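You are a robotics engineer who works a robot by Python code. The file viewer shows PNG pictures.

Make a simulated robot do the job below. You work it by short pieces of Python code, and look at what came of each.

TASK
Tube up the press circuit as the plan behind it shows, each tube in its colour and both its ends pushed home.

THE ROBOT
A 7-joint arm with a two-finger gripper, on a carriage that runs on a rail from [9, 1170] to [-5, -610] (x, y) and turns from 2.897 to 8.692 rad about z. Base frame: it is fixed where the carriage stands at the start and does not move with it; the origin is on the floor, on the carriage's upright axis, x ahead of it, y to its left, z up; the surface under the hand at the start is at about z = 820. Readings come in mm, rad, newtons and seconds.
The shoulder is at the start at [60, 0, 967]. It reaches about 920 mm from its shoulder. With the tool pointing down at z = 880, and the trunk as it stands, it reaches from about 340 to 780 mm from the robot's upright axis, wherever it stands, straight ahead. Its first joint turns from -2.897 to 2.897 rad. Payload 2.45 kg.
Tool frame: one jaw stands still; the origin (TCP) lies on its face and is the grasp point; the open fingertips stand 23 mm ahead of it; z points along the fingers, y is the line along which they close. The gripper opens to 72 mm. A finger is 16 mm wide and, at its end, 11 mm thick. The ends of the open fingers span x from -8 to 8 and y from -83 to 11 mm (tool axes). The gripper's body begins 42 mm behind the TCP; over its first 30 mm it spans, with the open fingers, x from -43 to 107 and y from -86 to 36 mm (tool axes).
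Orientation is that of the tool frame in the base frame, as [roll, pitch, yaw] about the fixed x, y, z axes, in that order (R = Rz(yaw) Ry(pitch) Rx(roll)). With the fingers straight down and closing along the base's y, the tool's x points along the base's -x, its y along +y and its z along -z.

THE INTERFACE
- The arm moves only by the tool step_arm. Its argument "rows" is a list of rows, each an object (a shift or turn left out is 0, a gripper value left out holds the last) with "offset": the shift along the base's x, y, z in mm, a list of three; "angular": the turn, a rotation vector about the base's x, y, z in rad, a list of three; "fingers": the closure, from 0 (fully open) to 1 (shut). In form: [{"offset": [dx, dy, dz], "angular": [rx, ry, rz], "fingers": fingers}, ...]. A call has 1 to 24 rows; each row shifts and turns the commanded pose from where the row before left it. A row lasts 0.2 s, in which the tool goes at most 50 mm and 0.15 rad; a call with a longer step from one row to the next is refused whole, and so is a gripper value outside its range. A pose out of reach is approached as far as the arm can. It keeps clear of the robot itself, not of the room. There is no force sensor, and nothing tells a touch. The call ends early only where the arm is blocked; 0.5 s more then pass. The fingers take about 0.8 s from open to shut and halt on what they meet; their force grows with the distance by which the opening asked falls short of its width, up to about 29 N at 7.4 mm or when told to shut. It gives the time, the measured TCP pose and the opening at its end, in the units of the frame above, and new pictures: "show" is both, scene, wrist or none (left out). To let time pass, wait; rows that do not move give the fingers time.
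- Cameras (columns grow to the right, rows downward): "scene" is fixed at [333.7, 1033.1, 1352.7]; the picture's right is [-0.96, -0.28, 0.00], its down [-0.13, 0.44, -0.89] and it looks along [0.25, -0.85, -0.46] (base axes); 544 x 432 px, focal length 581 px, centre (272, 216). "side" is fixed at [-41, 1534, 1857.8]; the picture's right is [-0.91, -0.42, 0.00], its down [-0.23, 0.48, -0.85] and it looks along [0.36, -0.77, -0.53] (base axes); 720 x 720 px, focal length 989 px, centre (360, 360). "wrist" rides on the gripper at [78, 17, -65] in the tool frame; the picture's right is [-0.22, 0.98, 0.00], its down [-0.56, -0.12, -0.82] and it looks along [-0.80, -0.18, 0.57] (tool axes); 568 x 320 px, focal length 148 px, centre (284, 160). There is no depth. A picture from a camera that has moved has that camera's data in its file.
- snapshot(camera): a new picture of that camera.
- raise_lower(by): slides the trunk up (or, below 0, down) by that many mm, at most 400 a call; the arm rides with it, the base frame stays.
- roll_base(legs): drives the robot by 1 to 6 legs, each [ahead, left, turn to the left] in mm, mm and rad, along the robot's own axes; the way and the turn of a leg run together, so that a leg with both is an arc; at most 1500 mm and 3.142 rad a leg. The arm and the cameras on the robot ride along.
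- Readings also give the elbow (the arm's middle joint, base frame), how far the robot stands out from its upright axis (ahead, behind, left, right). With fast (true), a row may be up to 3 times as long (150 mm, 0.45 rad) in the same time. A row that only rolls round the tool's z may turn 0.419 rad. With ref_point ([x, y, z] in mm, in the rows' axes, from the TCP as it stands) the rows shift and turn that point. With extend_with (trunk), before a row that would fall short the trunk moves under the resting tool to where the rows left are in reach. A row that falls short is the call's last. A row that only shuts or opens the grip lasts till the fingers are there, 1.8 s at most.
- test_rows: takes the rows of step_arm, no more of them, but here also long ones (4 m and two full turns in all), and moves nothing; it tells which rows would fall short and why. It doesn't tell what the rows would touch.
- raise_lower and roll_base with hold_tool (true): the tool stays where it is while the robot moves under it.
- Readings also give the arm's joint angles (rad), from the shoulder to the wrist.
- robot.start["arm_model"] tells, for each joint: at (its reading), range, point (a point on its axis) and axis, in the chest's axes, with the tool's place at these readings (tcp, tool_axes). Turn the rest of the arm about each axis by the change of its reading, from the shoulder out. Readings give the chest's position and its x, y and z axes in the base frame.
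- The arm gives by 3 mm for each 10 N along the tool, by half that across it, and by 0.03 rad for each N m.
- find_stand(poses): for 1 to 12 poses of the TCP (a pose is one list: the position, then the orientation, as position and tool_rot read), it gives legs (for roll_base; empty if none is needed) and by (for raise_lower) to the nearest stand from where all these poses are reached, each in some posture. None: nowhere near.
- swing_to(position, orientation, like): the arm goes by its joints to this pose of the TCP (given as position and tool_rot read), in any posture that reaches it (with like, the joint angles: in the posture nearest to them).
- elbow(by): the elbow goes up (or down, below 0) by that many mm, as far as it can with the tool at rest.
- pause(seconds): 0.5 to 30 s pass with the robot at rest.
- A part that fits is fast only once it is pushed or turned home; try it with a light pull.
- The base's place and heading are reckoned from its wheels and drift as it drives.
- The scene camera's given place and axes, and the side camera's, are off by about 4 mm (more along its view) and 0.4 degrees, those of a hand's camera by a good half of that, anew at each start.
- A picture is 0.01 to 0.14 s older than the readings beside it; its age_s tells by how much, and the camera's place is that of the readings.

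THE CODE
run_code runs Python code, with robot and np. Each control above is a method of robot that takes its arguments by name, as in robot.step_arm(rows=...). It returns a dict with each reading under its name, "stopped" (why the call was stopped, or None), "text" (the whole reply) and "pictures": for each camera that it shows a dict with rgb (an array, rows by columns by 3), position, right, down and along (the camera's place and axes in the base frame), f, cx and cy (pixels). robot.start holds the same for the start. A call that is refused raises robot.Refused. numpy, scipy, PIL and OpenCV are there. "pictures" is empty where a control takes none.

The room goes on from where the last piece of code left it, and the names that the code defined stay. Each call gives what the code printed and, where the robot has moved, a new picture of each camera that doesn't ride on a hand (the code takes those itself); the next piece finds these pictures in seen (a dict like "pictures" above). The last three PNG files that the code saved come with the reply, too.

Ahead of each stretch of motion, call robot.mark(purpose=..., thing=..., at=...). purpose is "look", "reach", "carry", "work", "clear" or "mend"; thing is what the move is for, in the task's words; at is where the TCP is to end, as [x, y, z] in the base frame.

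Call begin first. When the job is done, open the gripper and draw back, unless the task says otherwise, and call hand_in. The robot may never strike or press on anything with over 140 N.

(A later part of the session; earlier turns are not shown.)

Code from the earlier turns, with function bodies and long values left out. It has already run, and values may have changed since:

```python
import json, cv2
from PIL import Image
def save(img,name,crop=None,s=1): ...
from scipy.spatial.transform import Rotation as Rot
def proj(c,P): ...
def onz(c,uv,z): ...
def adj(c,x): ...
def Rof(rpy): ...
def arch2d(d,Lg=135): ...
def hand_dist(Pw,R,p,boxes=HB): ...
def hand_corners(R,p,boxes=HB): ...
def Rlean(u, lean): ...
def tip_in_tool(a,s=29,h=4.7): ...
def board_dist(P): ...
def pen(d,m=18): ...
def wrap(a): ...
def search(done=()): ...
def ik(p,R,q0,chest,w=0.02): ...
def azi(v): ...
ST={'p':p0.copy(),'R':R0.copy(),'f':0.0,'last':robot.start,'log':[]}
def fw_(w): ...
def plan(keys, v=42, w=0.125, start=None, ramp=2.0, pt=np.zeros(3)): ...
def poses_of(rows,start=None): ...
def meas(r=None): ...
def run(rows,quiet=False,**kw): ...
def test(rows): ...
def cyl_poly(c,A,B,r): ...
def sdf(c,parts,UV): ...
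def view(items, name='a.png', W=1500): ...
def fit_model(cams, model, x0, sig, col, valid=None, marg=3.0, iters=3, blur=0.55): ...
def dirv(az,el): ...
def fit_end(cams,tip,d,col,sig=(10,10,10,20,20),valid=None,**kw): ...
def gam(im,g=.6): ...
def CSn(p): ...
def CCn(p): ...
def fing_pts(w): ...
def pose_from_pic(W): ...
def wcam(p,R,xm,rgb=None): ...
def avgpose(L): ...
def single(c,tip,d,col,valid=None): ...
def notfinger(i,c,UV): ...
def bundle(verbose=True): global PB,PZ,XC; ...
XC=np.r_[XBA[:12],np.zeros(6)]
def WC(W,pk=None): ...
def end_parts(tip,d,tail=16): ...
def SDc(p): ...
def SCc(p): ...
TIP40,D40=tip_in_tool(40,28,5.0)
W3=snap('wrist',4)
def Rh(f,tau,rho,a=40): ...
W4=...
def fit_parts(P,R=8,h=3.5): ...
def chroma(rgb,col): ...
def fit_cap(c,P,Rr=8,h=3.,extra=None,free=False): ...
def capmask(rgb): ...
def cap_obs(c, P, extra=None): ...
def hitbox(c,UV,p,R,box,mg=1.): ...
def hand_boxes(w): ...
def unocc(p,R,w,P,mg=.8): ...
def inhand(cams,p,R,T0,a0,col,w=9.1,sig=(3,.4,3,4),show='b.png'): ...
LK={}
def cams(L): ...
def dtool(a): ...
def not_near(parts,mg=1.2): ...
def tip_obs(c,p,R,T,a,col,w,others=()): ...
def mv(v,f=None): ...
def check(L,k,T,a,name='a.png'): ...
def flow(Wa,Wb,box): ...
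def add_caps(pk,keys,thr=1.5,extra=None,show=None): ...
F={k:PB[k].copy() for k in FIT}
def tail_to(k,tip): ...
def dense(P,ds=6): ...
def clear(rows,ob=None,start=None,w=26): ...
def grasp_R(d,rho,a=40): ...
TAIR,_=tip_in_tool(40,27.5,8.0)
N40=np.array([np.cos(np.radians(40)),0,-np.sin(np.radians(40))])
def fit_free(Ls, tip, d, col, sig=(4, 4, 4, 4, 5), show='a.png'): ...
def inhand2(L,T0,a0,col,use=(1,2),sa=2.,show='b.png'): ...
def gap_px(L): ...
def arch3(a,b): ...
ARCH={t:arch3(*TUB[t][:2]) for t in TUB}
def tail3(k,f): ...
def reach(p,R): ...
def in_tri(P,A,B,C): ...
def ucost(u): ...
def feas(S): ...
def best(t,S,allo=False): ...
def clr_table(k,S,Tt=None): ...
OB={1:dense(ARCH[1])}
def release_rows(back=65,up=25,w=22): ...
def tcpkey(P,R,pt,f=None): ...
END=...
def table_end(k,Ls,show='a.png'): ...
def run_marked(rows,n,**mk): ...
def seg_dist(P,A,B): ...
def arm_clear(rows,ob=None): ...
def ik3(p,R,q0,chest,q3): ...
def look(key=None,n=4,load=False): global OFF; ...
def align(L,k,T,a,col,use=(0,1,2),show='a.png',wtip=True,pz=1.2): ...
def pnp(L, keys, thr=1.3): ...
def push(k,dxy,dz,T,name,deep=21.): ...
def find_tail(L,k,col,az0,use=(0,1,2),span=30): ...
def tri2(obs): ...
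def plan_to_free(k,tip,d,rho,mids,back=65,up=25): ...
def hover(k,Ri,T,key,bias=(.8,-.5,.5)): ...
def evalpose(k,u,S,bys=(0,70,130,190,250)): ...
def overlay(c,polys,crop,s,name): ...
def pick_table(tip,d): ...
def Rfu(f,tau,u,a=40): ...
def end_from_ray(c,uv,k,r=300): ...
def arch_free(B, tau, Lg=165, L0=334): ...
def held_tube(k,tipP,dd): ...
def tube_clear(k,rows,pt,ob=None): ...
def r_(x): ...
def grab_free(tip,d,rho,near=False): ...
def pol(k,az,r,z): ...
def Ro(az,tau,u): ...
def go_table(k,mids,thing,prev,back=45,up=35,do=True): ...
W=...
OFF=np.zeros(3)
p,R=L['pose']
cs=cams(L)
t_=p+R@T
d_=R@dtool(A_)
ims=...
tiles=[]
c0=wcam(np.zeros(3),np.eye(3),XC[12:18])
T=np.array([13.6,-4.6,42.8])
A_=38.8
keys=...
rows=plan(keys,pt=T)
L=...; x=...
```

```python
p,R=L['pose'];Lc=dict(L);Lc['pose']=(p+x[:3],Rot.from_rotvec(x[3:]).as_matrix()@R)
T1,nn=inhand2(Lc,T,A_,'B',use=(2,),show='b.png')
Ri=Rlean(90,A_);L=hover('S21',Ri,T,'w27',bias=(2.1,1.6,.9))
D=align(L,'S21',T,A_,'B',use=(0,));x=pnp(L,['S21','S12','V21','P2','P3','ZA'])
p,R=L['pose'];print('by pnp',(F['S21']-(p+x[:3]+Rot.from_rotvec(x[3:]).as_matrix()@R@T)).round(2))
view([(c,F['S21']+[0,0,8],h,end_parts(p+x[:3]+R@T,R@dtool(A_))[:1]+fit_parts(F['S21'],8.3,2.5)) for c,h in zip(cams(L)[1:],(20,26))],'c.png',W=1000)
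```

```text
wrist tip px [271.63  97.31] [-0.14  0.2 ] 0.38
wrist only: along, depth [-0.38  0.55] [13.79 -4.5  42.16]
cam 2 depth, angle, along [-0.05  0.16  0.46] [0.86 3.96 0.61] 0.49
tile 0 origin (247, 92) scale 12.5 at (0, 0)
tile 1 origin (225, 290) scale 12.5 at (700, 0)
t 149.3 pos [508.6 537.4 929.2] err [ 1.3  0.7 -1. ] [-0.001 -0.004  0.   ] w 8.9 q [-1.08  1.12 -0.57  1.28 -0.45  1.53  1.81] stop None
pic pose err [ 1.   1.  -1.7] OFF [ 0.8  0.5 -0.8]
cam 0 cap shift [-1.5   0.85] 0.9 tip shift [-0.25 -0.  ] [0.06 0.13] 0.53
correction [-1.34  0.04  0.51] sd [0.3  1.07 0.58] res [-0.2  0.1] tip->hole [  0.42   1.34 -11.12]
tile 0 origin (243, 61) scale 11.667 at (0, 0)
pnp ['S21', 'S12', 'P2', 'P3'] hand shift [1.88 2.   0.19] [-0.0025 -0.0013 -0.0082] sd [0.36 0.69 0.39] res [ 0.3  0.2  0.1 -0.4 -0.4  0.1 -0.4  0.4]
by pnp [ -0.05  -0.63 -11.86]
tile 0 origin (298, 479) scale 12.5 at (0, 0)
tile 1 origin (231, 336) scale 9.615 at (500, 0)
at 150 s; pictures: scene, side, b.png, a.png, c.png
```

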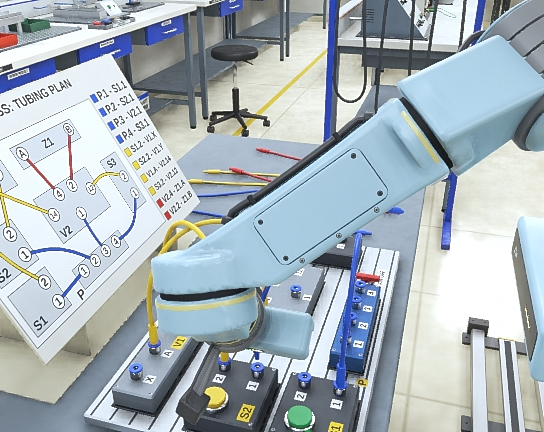

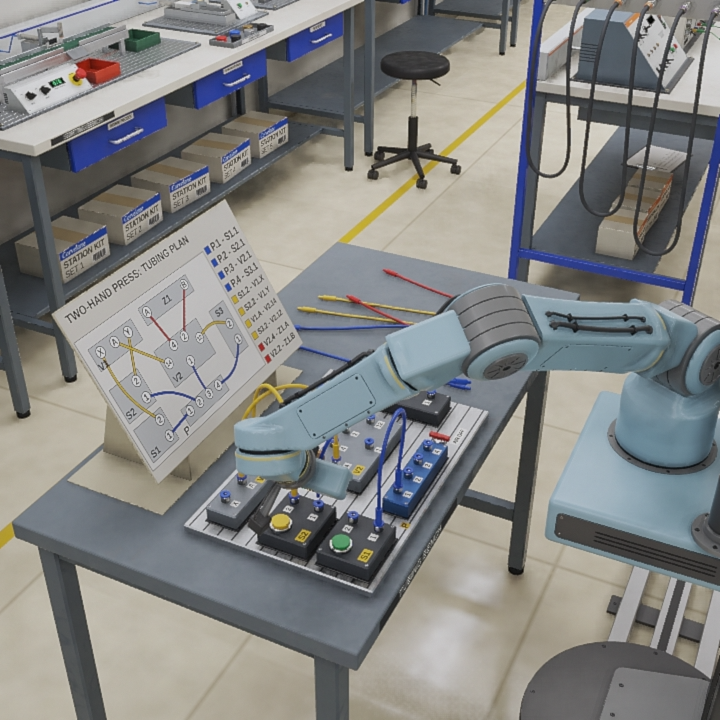

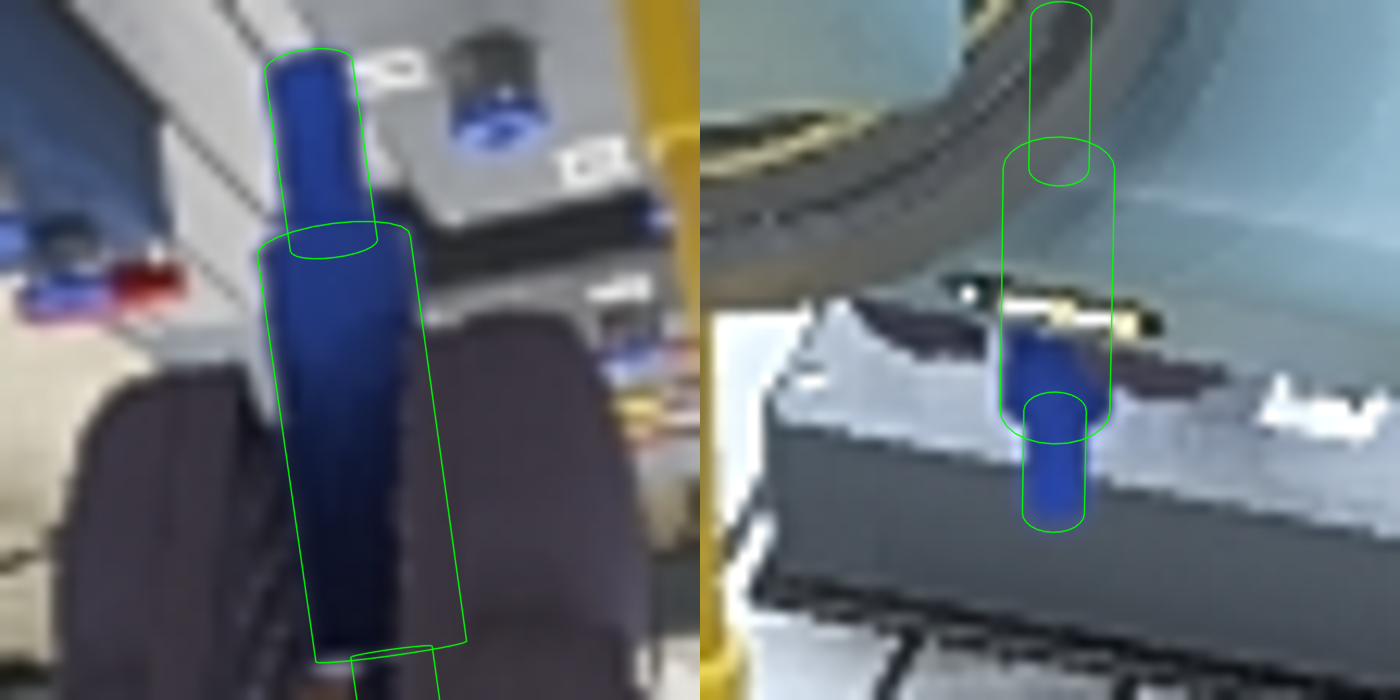

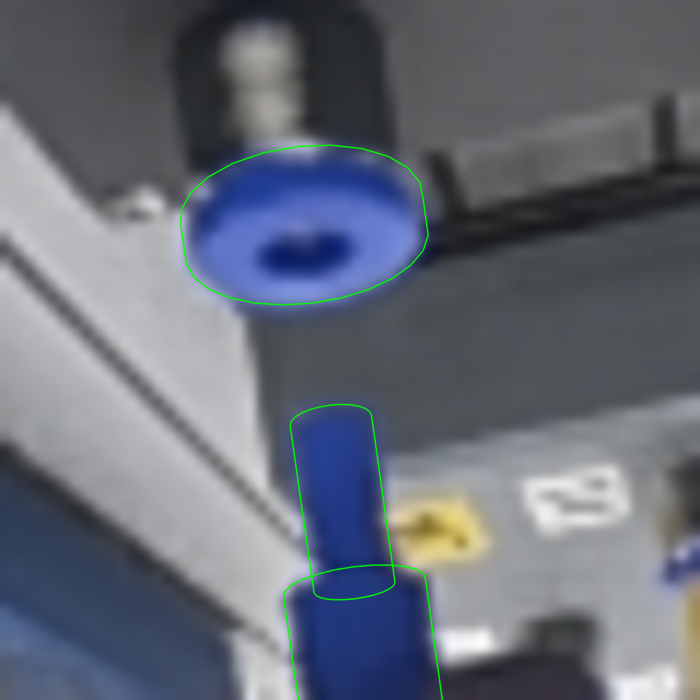

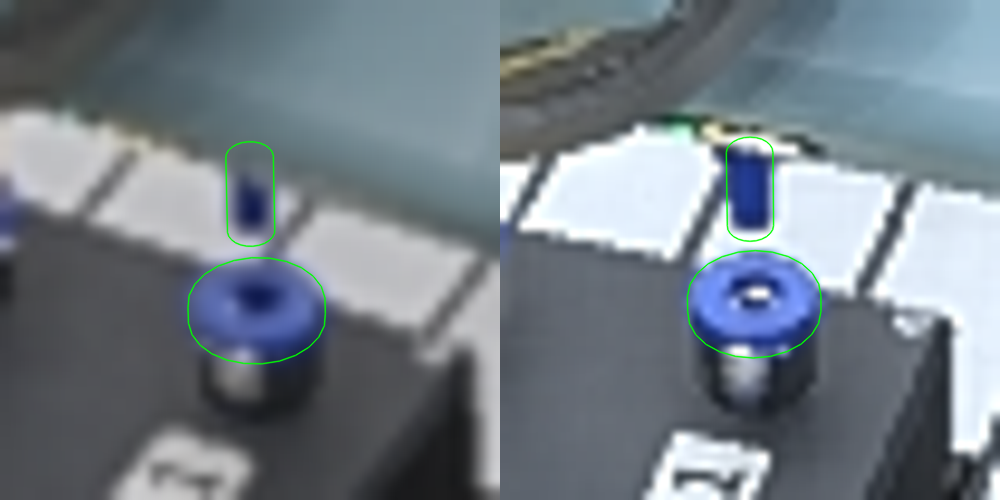

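```python
def corrected(L,x):
    p,R=L['pose'];Lc=dict(L);Lc['pose']=(p+x[:3],Rot.from_rotvec(x[3:]).as_matrix()@R);return Lc
D=align(corrected(L,x),'S21',T,A_,'B',pz=.6)
```

```text
cam 0 cap shift [-0.23 -0.17] 0.9 tip shift [-0.25 -0.  ] [0.06 0.13] 0.53
cam 1 cap shift [0.09 0.2 ] 0.5 tip shift [0.82 0.29] [0.44 0.62] 0.68
Traceback (most recent call last):
  File "code78", line 3, in <module>
    D=align(corrected(L,x),'S21',T,A_,'B',pz=.6)
  File "code46", line 10, in align
    uv,x,sd_,rms=tip_obs(c,p,R,T,a,col,L['w'],vis(caps)) if (i or wtip) else (proj(c,t_)[0],np.zeros(2),np.full(2,.15),0)
                 ~~~~~~~^^^^^^^^^^^^^^^^^^^^^^^^^^^^^^^^
  File "code23", line 9, in tip_obs
    x,sd_,rms=fit_model([c],lambda x,i:end_parts(t_+x[0]*c['right']+x[1]*c['down'],d_),[0,0],(2,2),col,valid,iters=2)
              ~~~~~~~~~^^^^^^^^^^^^^^^^^^^^^^^^^^^^^^^^^^^^^^^^^^^^^^^^^^^^^^^^^^^^^^^^^^^^^^^^^^^^^^^^^^^^^^^^^^^^^^
  File "code11", line 91, in fit_model
    fg=np.percentile(m,85);bg=np.percentile(m,30)
IndexError: index -1 is out of bounds for axis 0 with size 0
at 150 s; pictures: none, as the robot has not moved
```

```python
push('S21',[0.0,-.35],12.0,T,'blue tube into S2.1')
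L=look(load=True,n=2)
```

```text
t 151.6 pos [508.1 535.5 915.4] err [ 0.8 -0.9  4.2] [-0.001 -0.005  0.   ] w 9.5 q [-1.07  1.14 -0.56  1.27 -0.44  1.51  1.83] stop None
depth after 7 mm: 3.1
pressed: depth 10.7 give 10.3 None
t 153.9 pos [508.3 535.2 906.1] err [ 1.  -1.2 -4.5] [ 0.006 -0.007  0.002] w 8.9 q [-1.07  1.15 -0.56  1.28 -0.42  1.48  1.84] stop None
pulled: depth 11.5 collar moved px (array([ 0.01, -0.19]), 0.965) sleeve moved px (array([0.22, 1.2 ]), 0.933)
pic pose err [ 0.9 -0.8 -4.9] OFF [ 0.8  0.5 -0.8]
at 155 s; pictures: scene, side, b.png
```

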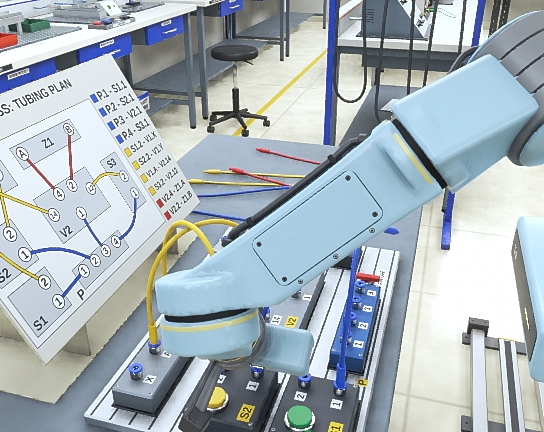

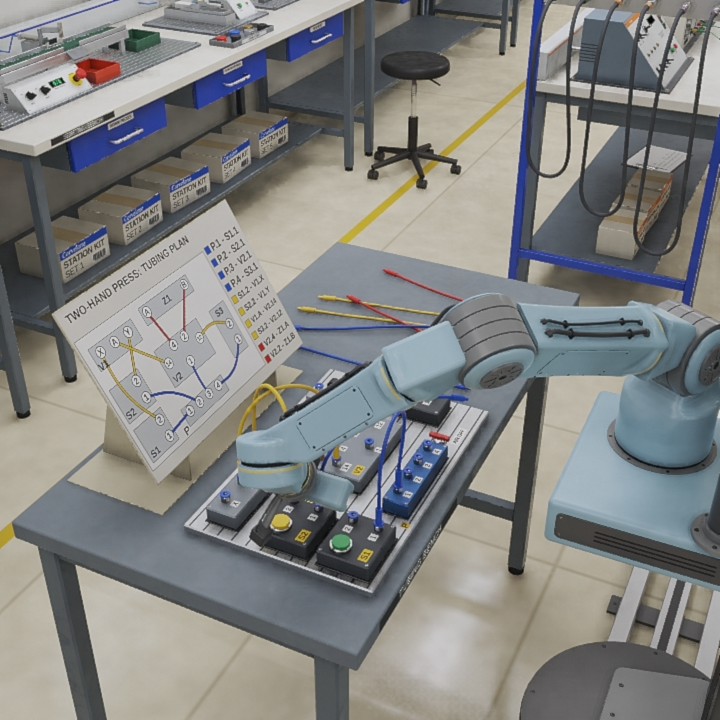

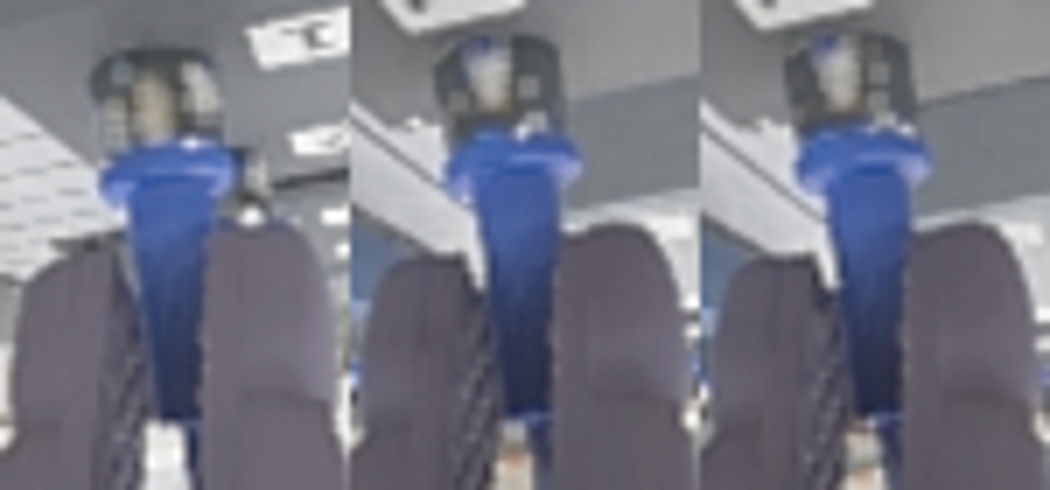

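```python
GR=Rot.from_euler('z',.0055).as_matrix();gc=np.array([509.,537,900]);gs=np.array([1.9,1.7,.5])
def G(P): return (np.asarray(P)-gc-gs)@GR.T+gc
F={k:G(v) for k,v in F.items()};ARCH={t:G(v) for t,v in ARCH.items()};OB={t:G(v) for t,v in OB.items()};END={k:(G(a),GR@b) for k,(a,b) in END.items()}
def Gcam(c):
    c=dict(c);c['position']=G(c['position'])
    for a in('right','down','along'):c[a]=GR@c[a]
    return c
def SDc(p): return Gcam(adj(p,XC[:6]))
def SCc(p): return Gcam(adj(p,XC[6:12]))
ZS=824.7
def pick_table(tip,d):
    Rg=Rlean(azi(d),-50);g=np.r_[tip[:2],ZS-.4]-OFF
    rows=plan([(g+Rg@[0,4,0]+[0,0,12],Rg),(g+Rg@[0,2,0],Rg)],pt=TIP40,v=14,ramp=1)
    rows+=[mv(Rg@[0,-1,0],fw_(14)),mv([0,0,0],1)];r=run(rows)
    if not 7.5<r['width']<10.5:raise RuntimeError('grip width')
    return Rg
tip,d=end_from_ray(cams(L)[1],(467,399),'S21') if False else (F['S21']+dirv(250,0)*303+[0,0,58],dirv(250,-27))
c=cams(L)[1];Q=onz(c,(467,399),933);print(Q,azi(Q-F['S21']),np.linalg.norm((Q-F['S21'])[:2]))
rho=15
def plan_to_free(k,tip,d,rho,mids,back=65,up=25,off=32):
    OB['tail']=tail_to(k,tip);Rg=grasp_R(d,rho);rows,st,keys=release_rows(back,up)
    keys=keys+mids+[tcpkey(tip+Rg@(N40*off+[0,7,0])-OFF,Rg,TAIR,fw_(26))]
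    rr=rows+plan(keys,start=st);clear(rr[4:],start=poses_of(rr[:4])[-1],w=22);arm_clear(rr);t=test(rr);return rr,('every' in t)
rows,ok=plan_to_free('S21',tip,d,rho,[((505,545,1085),Rlean(105,30)),((470,420,1095),Rlean(180,8))],back=35,up=45,off=45)
```

```text
[372.29776938 242.76810377 933.        ] 244.7011813118738 307.4758636495298
29 rows; clearance {1: (36, 0), 7: (86, 12), 6: (21, 0), 'tail': (8, 0), 'board': 187, 'zmin': 901}
forearm clearance {1: (94, 2), 7: (141, 2), 6: (93, 2), 'tail': (120, 0)} q end [-0.68  0.53 -0.55  2.17 -0.28  1.01 -1.5 ] elbow [ 258.  333. 1423.]
test: every row is in reach
at 155 s; pictures: scene, side
```

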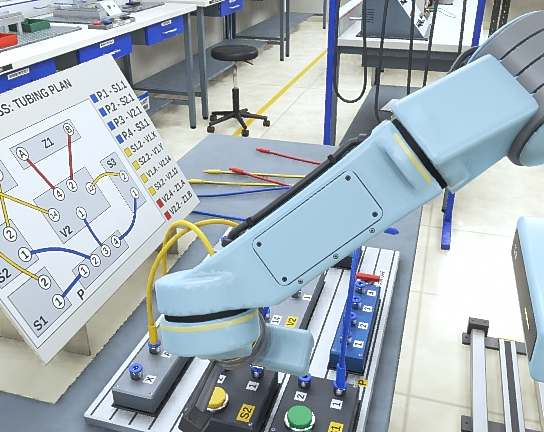

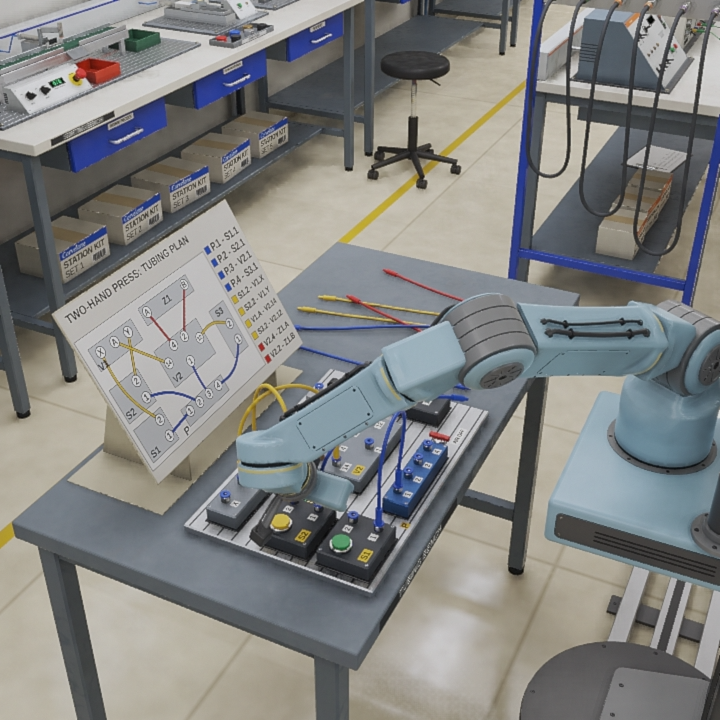

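```python
tip,d=Q,dirv(azi(Q-F['S21']),-27)
rows,ok=plan_to_free('S21',tip,d,rho,[((505,545,1085),Rlean(105,30)),((460,420,1095),Rlean(178,8))],back=35,up=45,off=40)
def go_free(rows,tip,d,rho,prev,thing,key):
    robot.mark(purpose='clear',thing=prev,at=list(map(float,poses_of(rows[:7])[-1][0])))
    run_marked(rows,7,purpose='reach',thing=thing,at=list(map(float,tip-grasp_R(d,rho)@TAIR)))
    L=look(key,n=2);view([(c,tip-20*d,h,end_parts(tip,d)) for c,h in zip(cams(L),(45,25,25))]);return L
if ok:L=go_free(rows,tip,d,rho,'blue tube in S2.1','free end of the blue tube','w28')
```

```text
29 rows; clearance {1: (36, 0), 7: (89, 11), 6: (21, 0), 'tail': (7, 0), 'board': 187, 'zmin': 900}
forearm clearance {1: (94, 2), 7: (141, 2), 6: (93, 2), 'tail': (120, 0)} q end [-0.71  0.51 -0.55  2.24 -0.23  0.99 -1.42] elbow [ 248.  334. 1429.]
test: every row is in reach
t 160.3 pos [ 458.8  422.6 1095.7] err [-1.5  1.8  0.7] [-0.002  0.001  0.001] w 22.1 q [-0.63  0.33 -0.12  1.98 -0.27  0.83  0.39] stop None
t 163.4 pos [ 377.4  252.1 1000.1] err [-0.7  0.8 -0.2] [-0.003 -0.    -0.003] w 25.6 q [-0.21  0.46  0.07  2.23 -0.56  1.03 -1.05] stop None
pic pose err [-0.9  1.1 -1.8] OFF [ 0.5  0.6 -0.9]
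tile 0 origin (231, 85) scale 5.556 at (0, 0)
tile 1 origin (435, 373) scale 10.0 at (500, 0)
tile 2 origin (366, 206) scale 10.0 at (1000, 0)
at 163 s; pictures: scene, side, a.png
```

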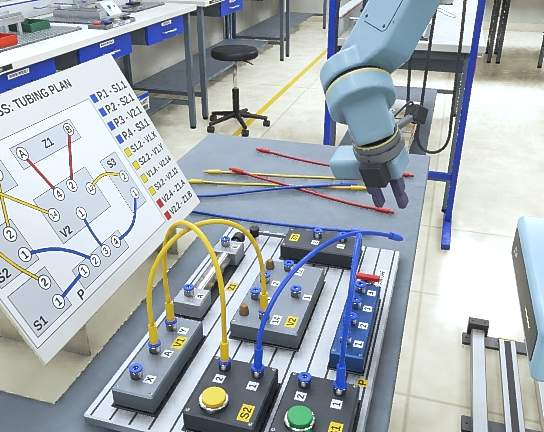

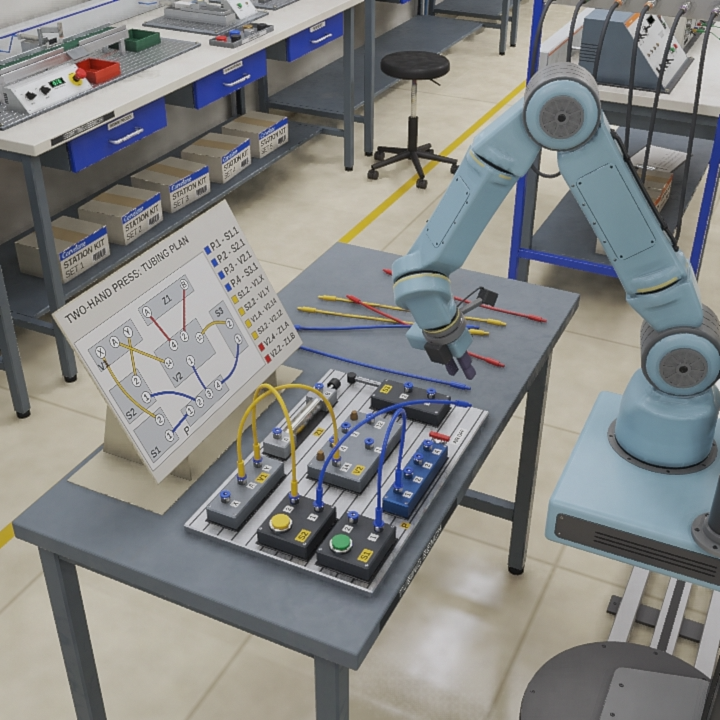

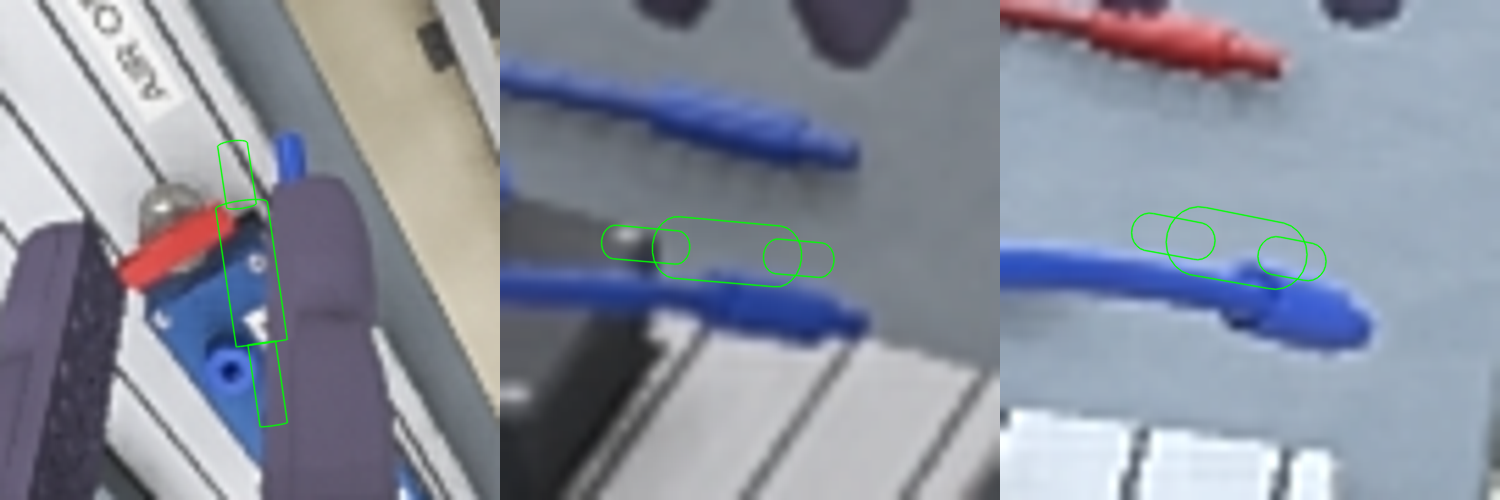

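```python
cs=cams(L)
E=tri2([(cs[0],np.array([231,85])+np.array([289,135])/5.556),(cs[1],np.array([435,373])+np.array([362,324])/10),(cs[2],np.array([366,206])+np.array([360,332])/10)])
tip,d=fit_free([(L,0),(L,1),(L,2)],E,dirv(azi(E-F['S21']),-29),'B',sig=(4,4,4,2,4))
```

```text
tri [362.5 248.7 926.1] [-0.4  0.2 -0.1  0.4  0.6 -0.3]
end [362.5 249.  927.1 239.7 -28.5] sd [0.15 0.19 0.19 0.75 0.35] rms 0.4
tile 0 origin (251, 95) scale 7.576 at (0, 0)
tile 1 origin (443, 384) scale 12.5 at (500, 0)
tile 2 origin (376, 217) scale 12.5 at (1000, 0)
at 163 s; pictures: a.png
```

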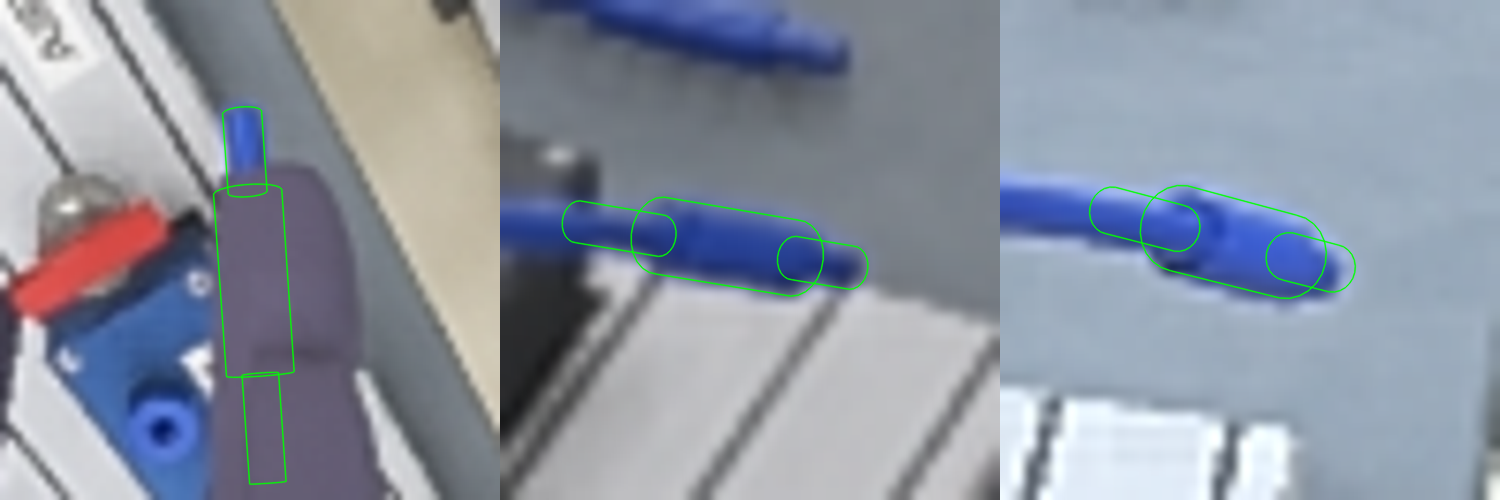

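```python
d=dirv(242,-28.5);grab_free(tip,d,rho)
Ri=Rlean(250,40)
rows=plan([(pol('S21',239,235,955),Ro(239,30,254)),(F['P2']+[-3,-6,55],Ri)],pt=TAIR);clear(rows,w=9);arm_clear(rows);tube_clear('S21',rows,TAIR)
if 'every' in test(rows):
    robot.mark(purpose='carry',thing='blue tube, second end to P.2',at=list(map(float,F['P2']-[0,0,10.5]-Ri@TAIR)))
    r=run(rows);L=look('w29');T=TAIR+[0,.6,0];A_=40;x=pnp(L,['P2','S12','V21','V24','V1X','ZA']);T1,nn=inhand2(corrected(L,x),TAIR,40,'B');save(L['W']['rgb'],'w.png',s=2)
```

```text
t 165.6 pos [373.3 276.  957.9] err [ 0.1  0.8 -0.6] [-0.     0.    -0.002] w 9.0 q [-0.24  0.55  0.08  2.25 -0.5   0.89 -0.93] stop None
11 rows; clearance {1: (28, 10), 7: (104, 10), 6: (177, 10), 'board': 275, 'zmin': 931}
forearm clearance {1: (110, 0), 7: (151, 0), 6: (201, 0)} q end [-0.61  0.55 -0.49  2.49  1.57  0.98 -3.  ] elbow [ 266.  325. 1421.]
   {1: 34, 7: 73, 6: 36, 'top': 1001}
   {1: 38, 7: 77, 6: 36, 'top': 1025}
   {1: 43, 7: 81, 6: 35, 'top': 1045}
   {1: 46, 7: 84, 6: 35, 'top': 1056}
   {1: 40, 7: 86, 6: 34, 'top': 1059}
   {1: 34, 7: 87, 6: 34, 'top': 1057}
   {1: 34, 7: 87, 6: 34, 'top': 1057}
test: every row is in reach
t 168.2 pos [401.7 373.3 970.4] err [0.8 1.  0.4] [ 0.006  0.001 -0.004] w 8.6 q [ 0.63  0.84  1.07  2.52  0.44 -0.31 -1.4 ] stop None
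pic pose err [ 1.9  1.8 -0.3] OFF [ 0.6  0.7 -0.7]
pnp ['V21', 'V24', 'V1X', 'ZA'] hand shift [-0.76 -3.13  0.44] [ 0.0001 -0.0043  0.002 ] sd [1.05 0.5  0.78] res [-0.1 -0.1 -0.  -0.2 -0.  -0.   0.2  0.5]
wrist tip px [270.55  98.27] [-0.3   0.71] 1.42
wrist only: along, depth [-1.1   1.39] [16.16 -4.35 37.18]
cam 1 depth, angle, along [-8.06  0.79 -0.01] [0.33 1.26 0.4 ] 1.03
cam 2 depth, angle, along [-14.21  -8.65   6.18] [0.54 1.51 0.48] 1.18
tile 0 origin (246, 94) scale 8.929 at (0, 0)
tile 1 origin (389, 410) scale 11.364 at (500, 0)
tile 2 origin (326, 246) scale 8.929 at (1000, 0)
at 168 s; pictures: scene, side, b.png, w.png
```

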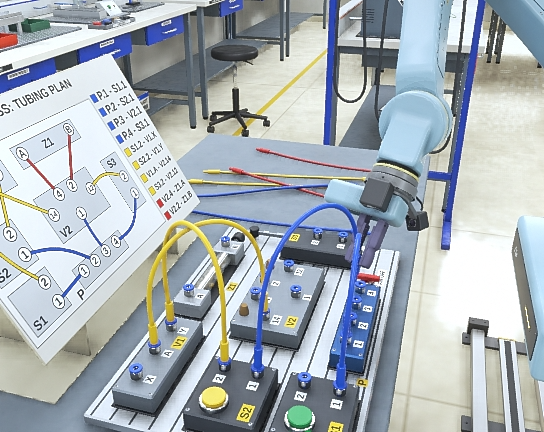

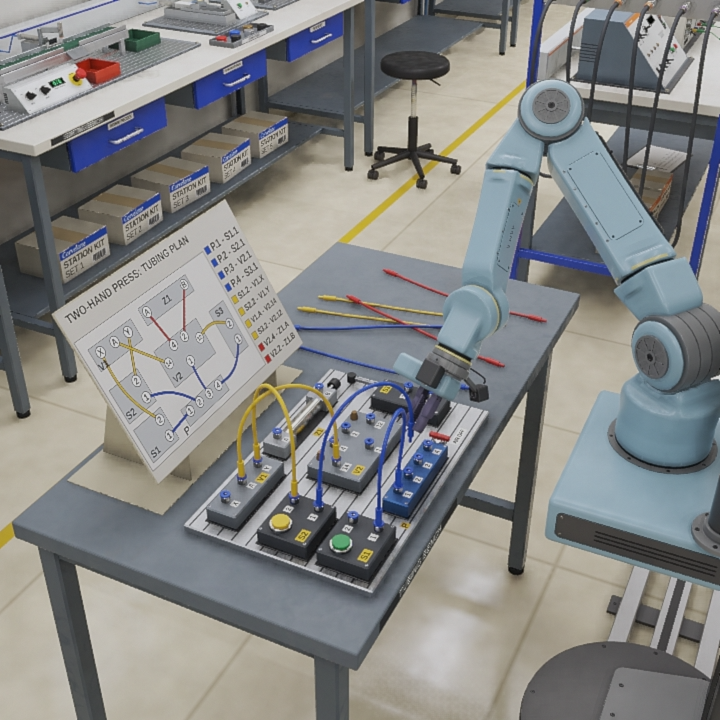

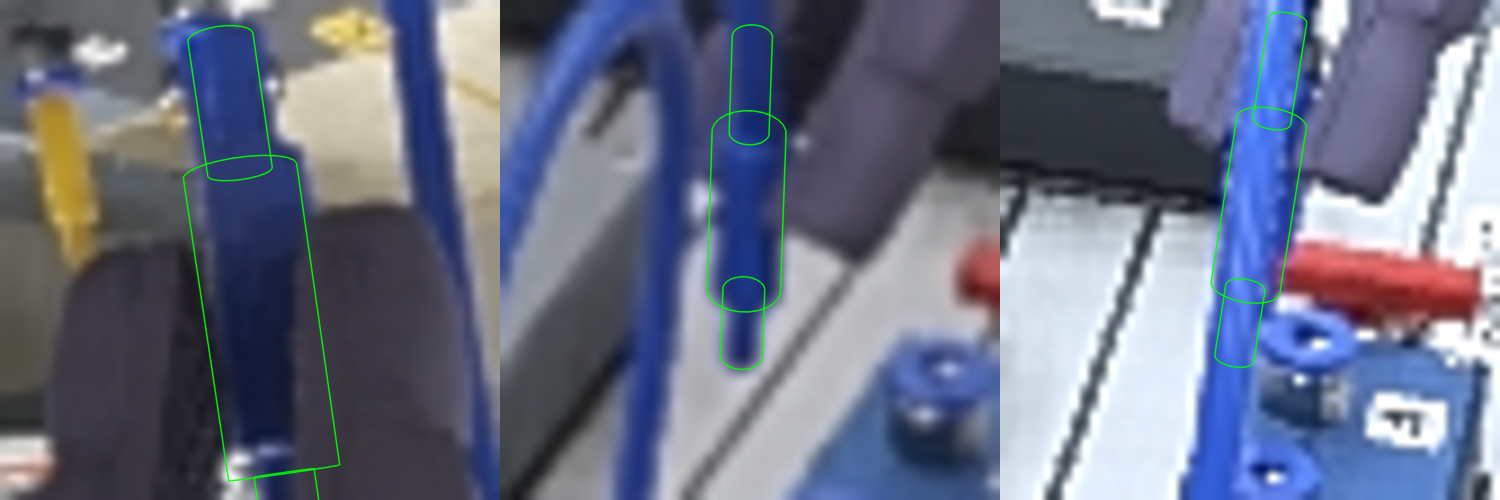

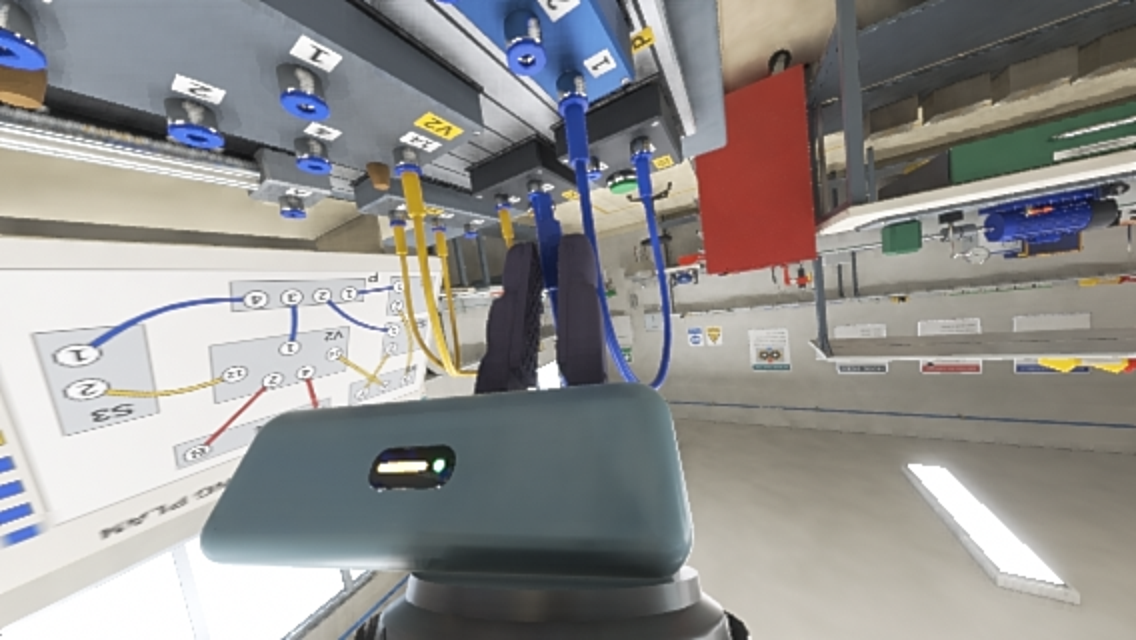

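```python
T=np.array([13.7,-4.4,41.9]);A_=40.;Ri=Rlean(258,A_)
L=hover('P2',Ri,T,'w30',bias=(0,0,0))
x=pnp(L,['P2','S12','V21','V24','V22','ZA','V1X']);Lc=corrected(L,x);p,R=Lc['pose'];print('by pnp',(F['P2']-(p+R@T)).round(2))
T1,nn=inhand2(Lc,T,40,'B',use=(),show=None)
view([(c,F['P2']+[0,0,12],h,end_parts(p+R@T,R@dtool(A_))[:2]+fit_parts(F['P2'],8.3,2.5)) for c,h in zip(cams(Lc)[:2],(32,18))],'a.png')
view([(c,F['P2']+[0,0,12],h) for c,h in zip(cams(Lc)[:2],(32,18))],'b.png')
```

```text
t 169.3 pos [403.4 373.1 928.5] err [-1.2  0.3 -1.2] [0.003 0.001 0.002] w 8.6 q [ 0.58  0.95  0.96  2.46  0.31 -0.24 -1.51] stop None
pic pose err [-2.2  3.  -0.2] OFF [ 0.3  0.8 -0.7]
pnp ['P2', 'V21', 'V24', 'V22', 'ZA', 'V1X'] hand shift [ 0.98 -3.01 -0.59] [ 0.0002 -0.003   0.0039] sd [0.3  0.3  0.24] res [-0.4 -0.1  0.4 -0.1  0.7  0.1 -0.7  0.1  0.4  0.   0.  -0. ]
by pnp [  0.35   2.42 -12.45]
wrist tip px [272.1   97.57] [0.18 0.01] 0.56
wrist only: along, depth [ 0.16 -0.59] [13.35 -4.35 42.41]
tile 0 origin (241, 66) scale 10.938 at (0, 0)
tile 1 origin (390, 446) scale 19.444 at (700, 0)
tile 0 origin (241, 66) scale 10.938 at (0, 0)
tile 1 origin (390, 446) scale 19.444 at (700, 0)
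at 169 s; pictures: scene, side, a.png, b.png
```

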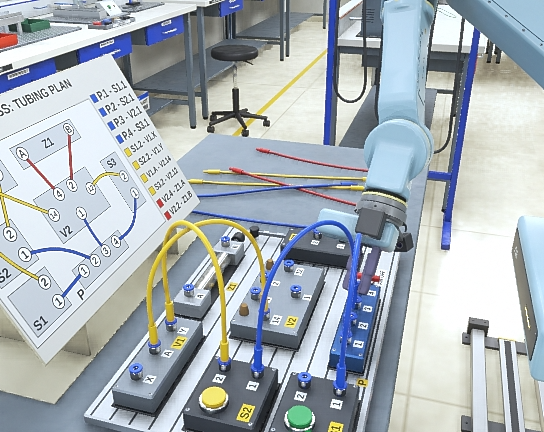

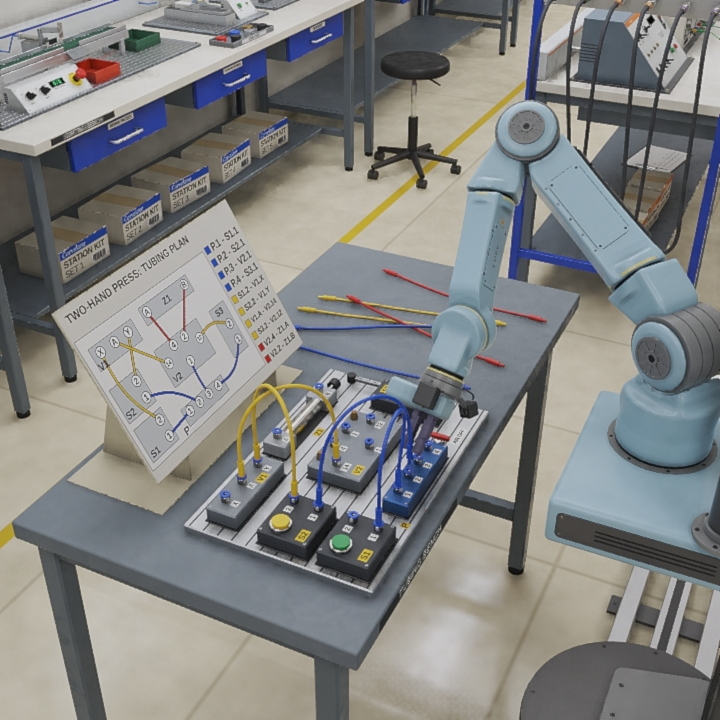

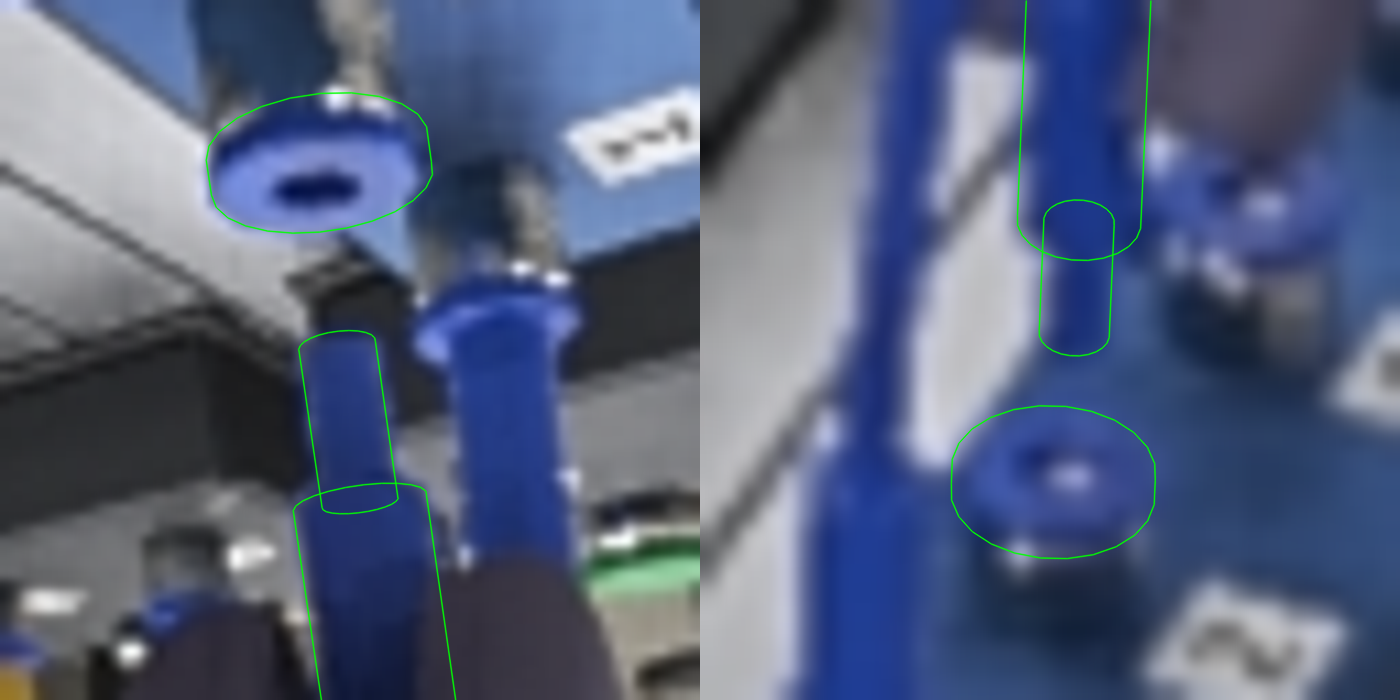

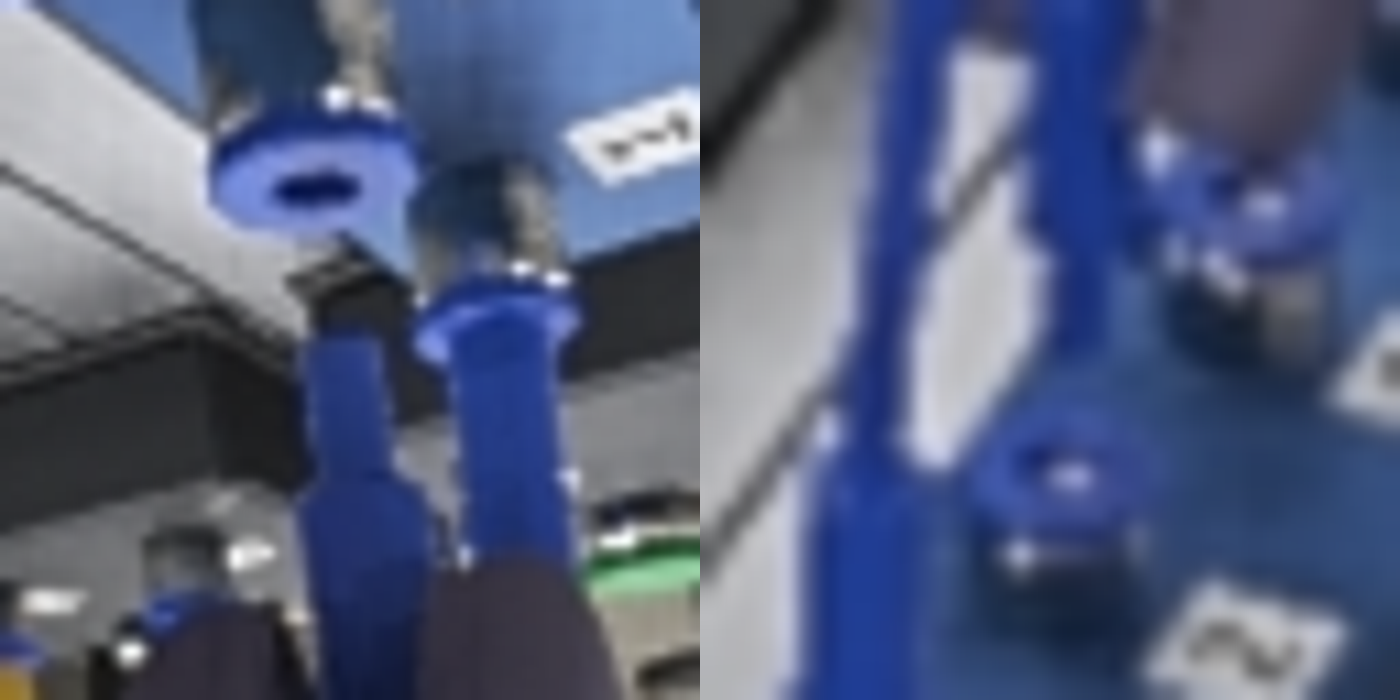

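```python
push('P2',[.7,1.45],12.6,T,'blue tube into P.2')
```

```text
t 170.7 pos [404.3 375.1 913.3] err [-1.   0.8  3.2] [ 0.008 -0.005 -0.001] w 8.6 q [ 0.56  1.    0.93  2.46  0.29 -0.29 -1.51] stop None
depth after 7 mm: 4.0
pressed: depth 14.2 give 6.8 None
t 172.8 pos [405.2 375.7 906.9] err [-0.1  1.4 -2.6] [-0.009  0.009 -0.   ] w 8.6 q [ 0.54  1.    0.91  2.45  0.29 -0.29 -1.5 ] stop None
pulled: depth 9.6 collar moved px (array([-0.71, -4.34]), 0.926) sleeve moved px (array([0.42, 0.53]), 0.915)
at 173 s; pictures: scene, side, b.png
```

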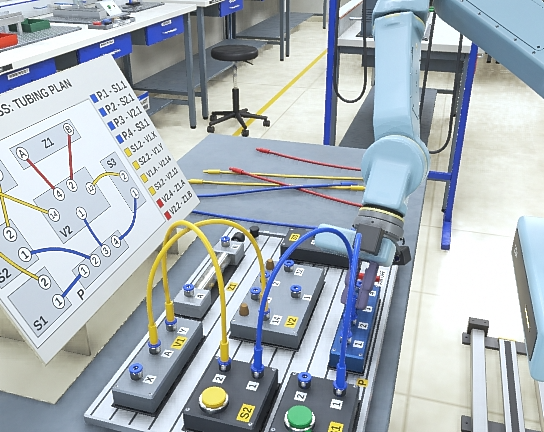

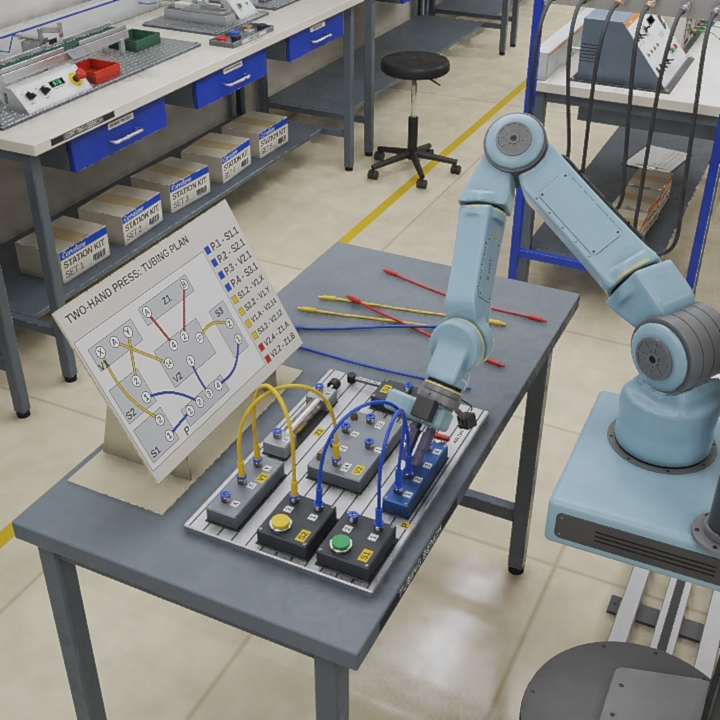

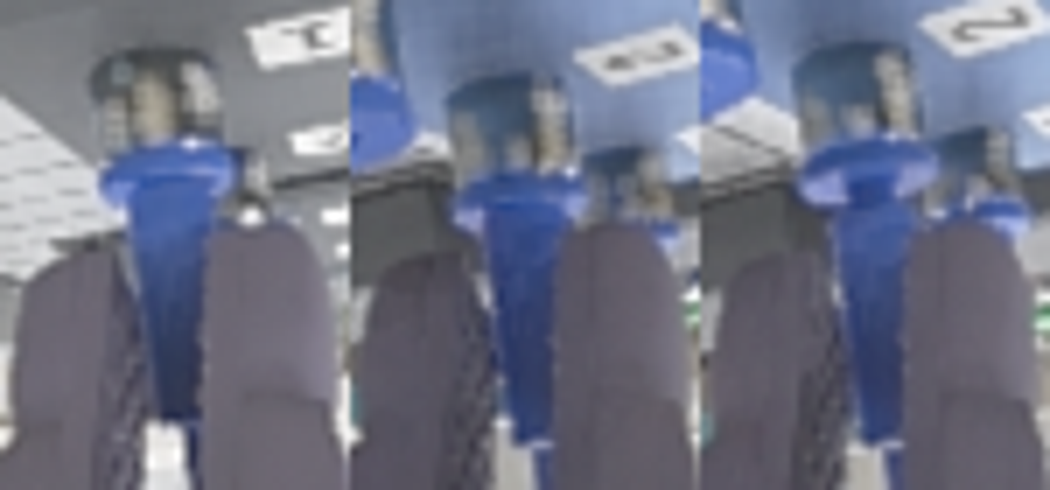

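```python
Lh=LK['w30'];ph=ST['log'][-3][0];print('cmd at hover',ph,'cmd now',ST['p'])
L=look('w31',load=True)
xh=pnp(Lh,['V21','V24','V22','ZA','V1X']);xn=pnp(L,['V21','V24','V22','ZA','V1X'])
print('real-cmd at hover',(Lh['pose'][0]+xh[:3]-ph).round(2),'now',(L['pose'][0]+xn[:3]-ST['p']).round(2))
im=np.hstack([gam(q['W']['rgb'],.5)[85:160,250:300] for q in(Lh,L)]);save(im,'a.png',s=11)
view([(c,F['P2']+[0,0,20],h) for c,h in zip(cams(L)[1:],(22,28))],'b.png',W=1200)
```

```text
cmd at hover [404.62012955 372.83014976 929.65194502] cmd now [405.32012955 374.28014976 909.45194502]
pic pose err [-1.6  0.9 -2.9] OFF [ 0.3  0.8 -0.7]
pnp ['V21', 'V24', 'V22', 'ZA', 'V1X'] hand shift [-0.92 -3.6   0.25] [-0.0004 -0.0013  0.003 ] sd [0.68 0.35 0.42] res [-0.2 -0.1  0.4  0.  -0.3  0.1  0.4 -0.  -0.3 -0. ]
pnp ['V21', 'V24', 'V22', 'V1X'] hand shift [-0.62 -3.56 -0.26] [-0.0011 -0.0022  0.0014] sd [0.7  0.37 0.4 ] res [-0.2 -0.3  0.5  0.1 -0.1  0.3 -0.  -0. ]
real-cmd at hover [-1.64 -2.36 -0.43] now [-1.48 -2.4  -2.99]
tile 0 origin (387, 438) scale 13.636 at (0, 0)
tile 1 origin (324, 275) scale 10.714 at (600, 0)
at 173 s; pictures: a.png, b.png
```

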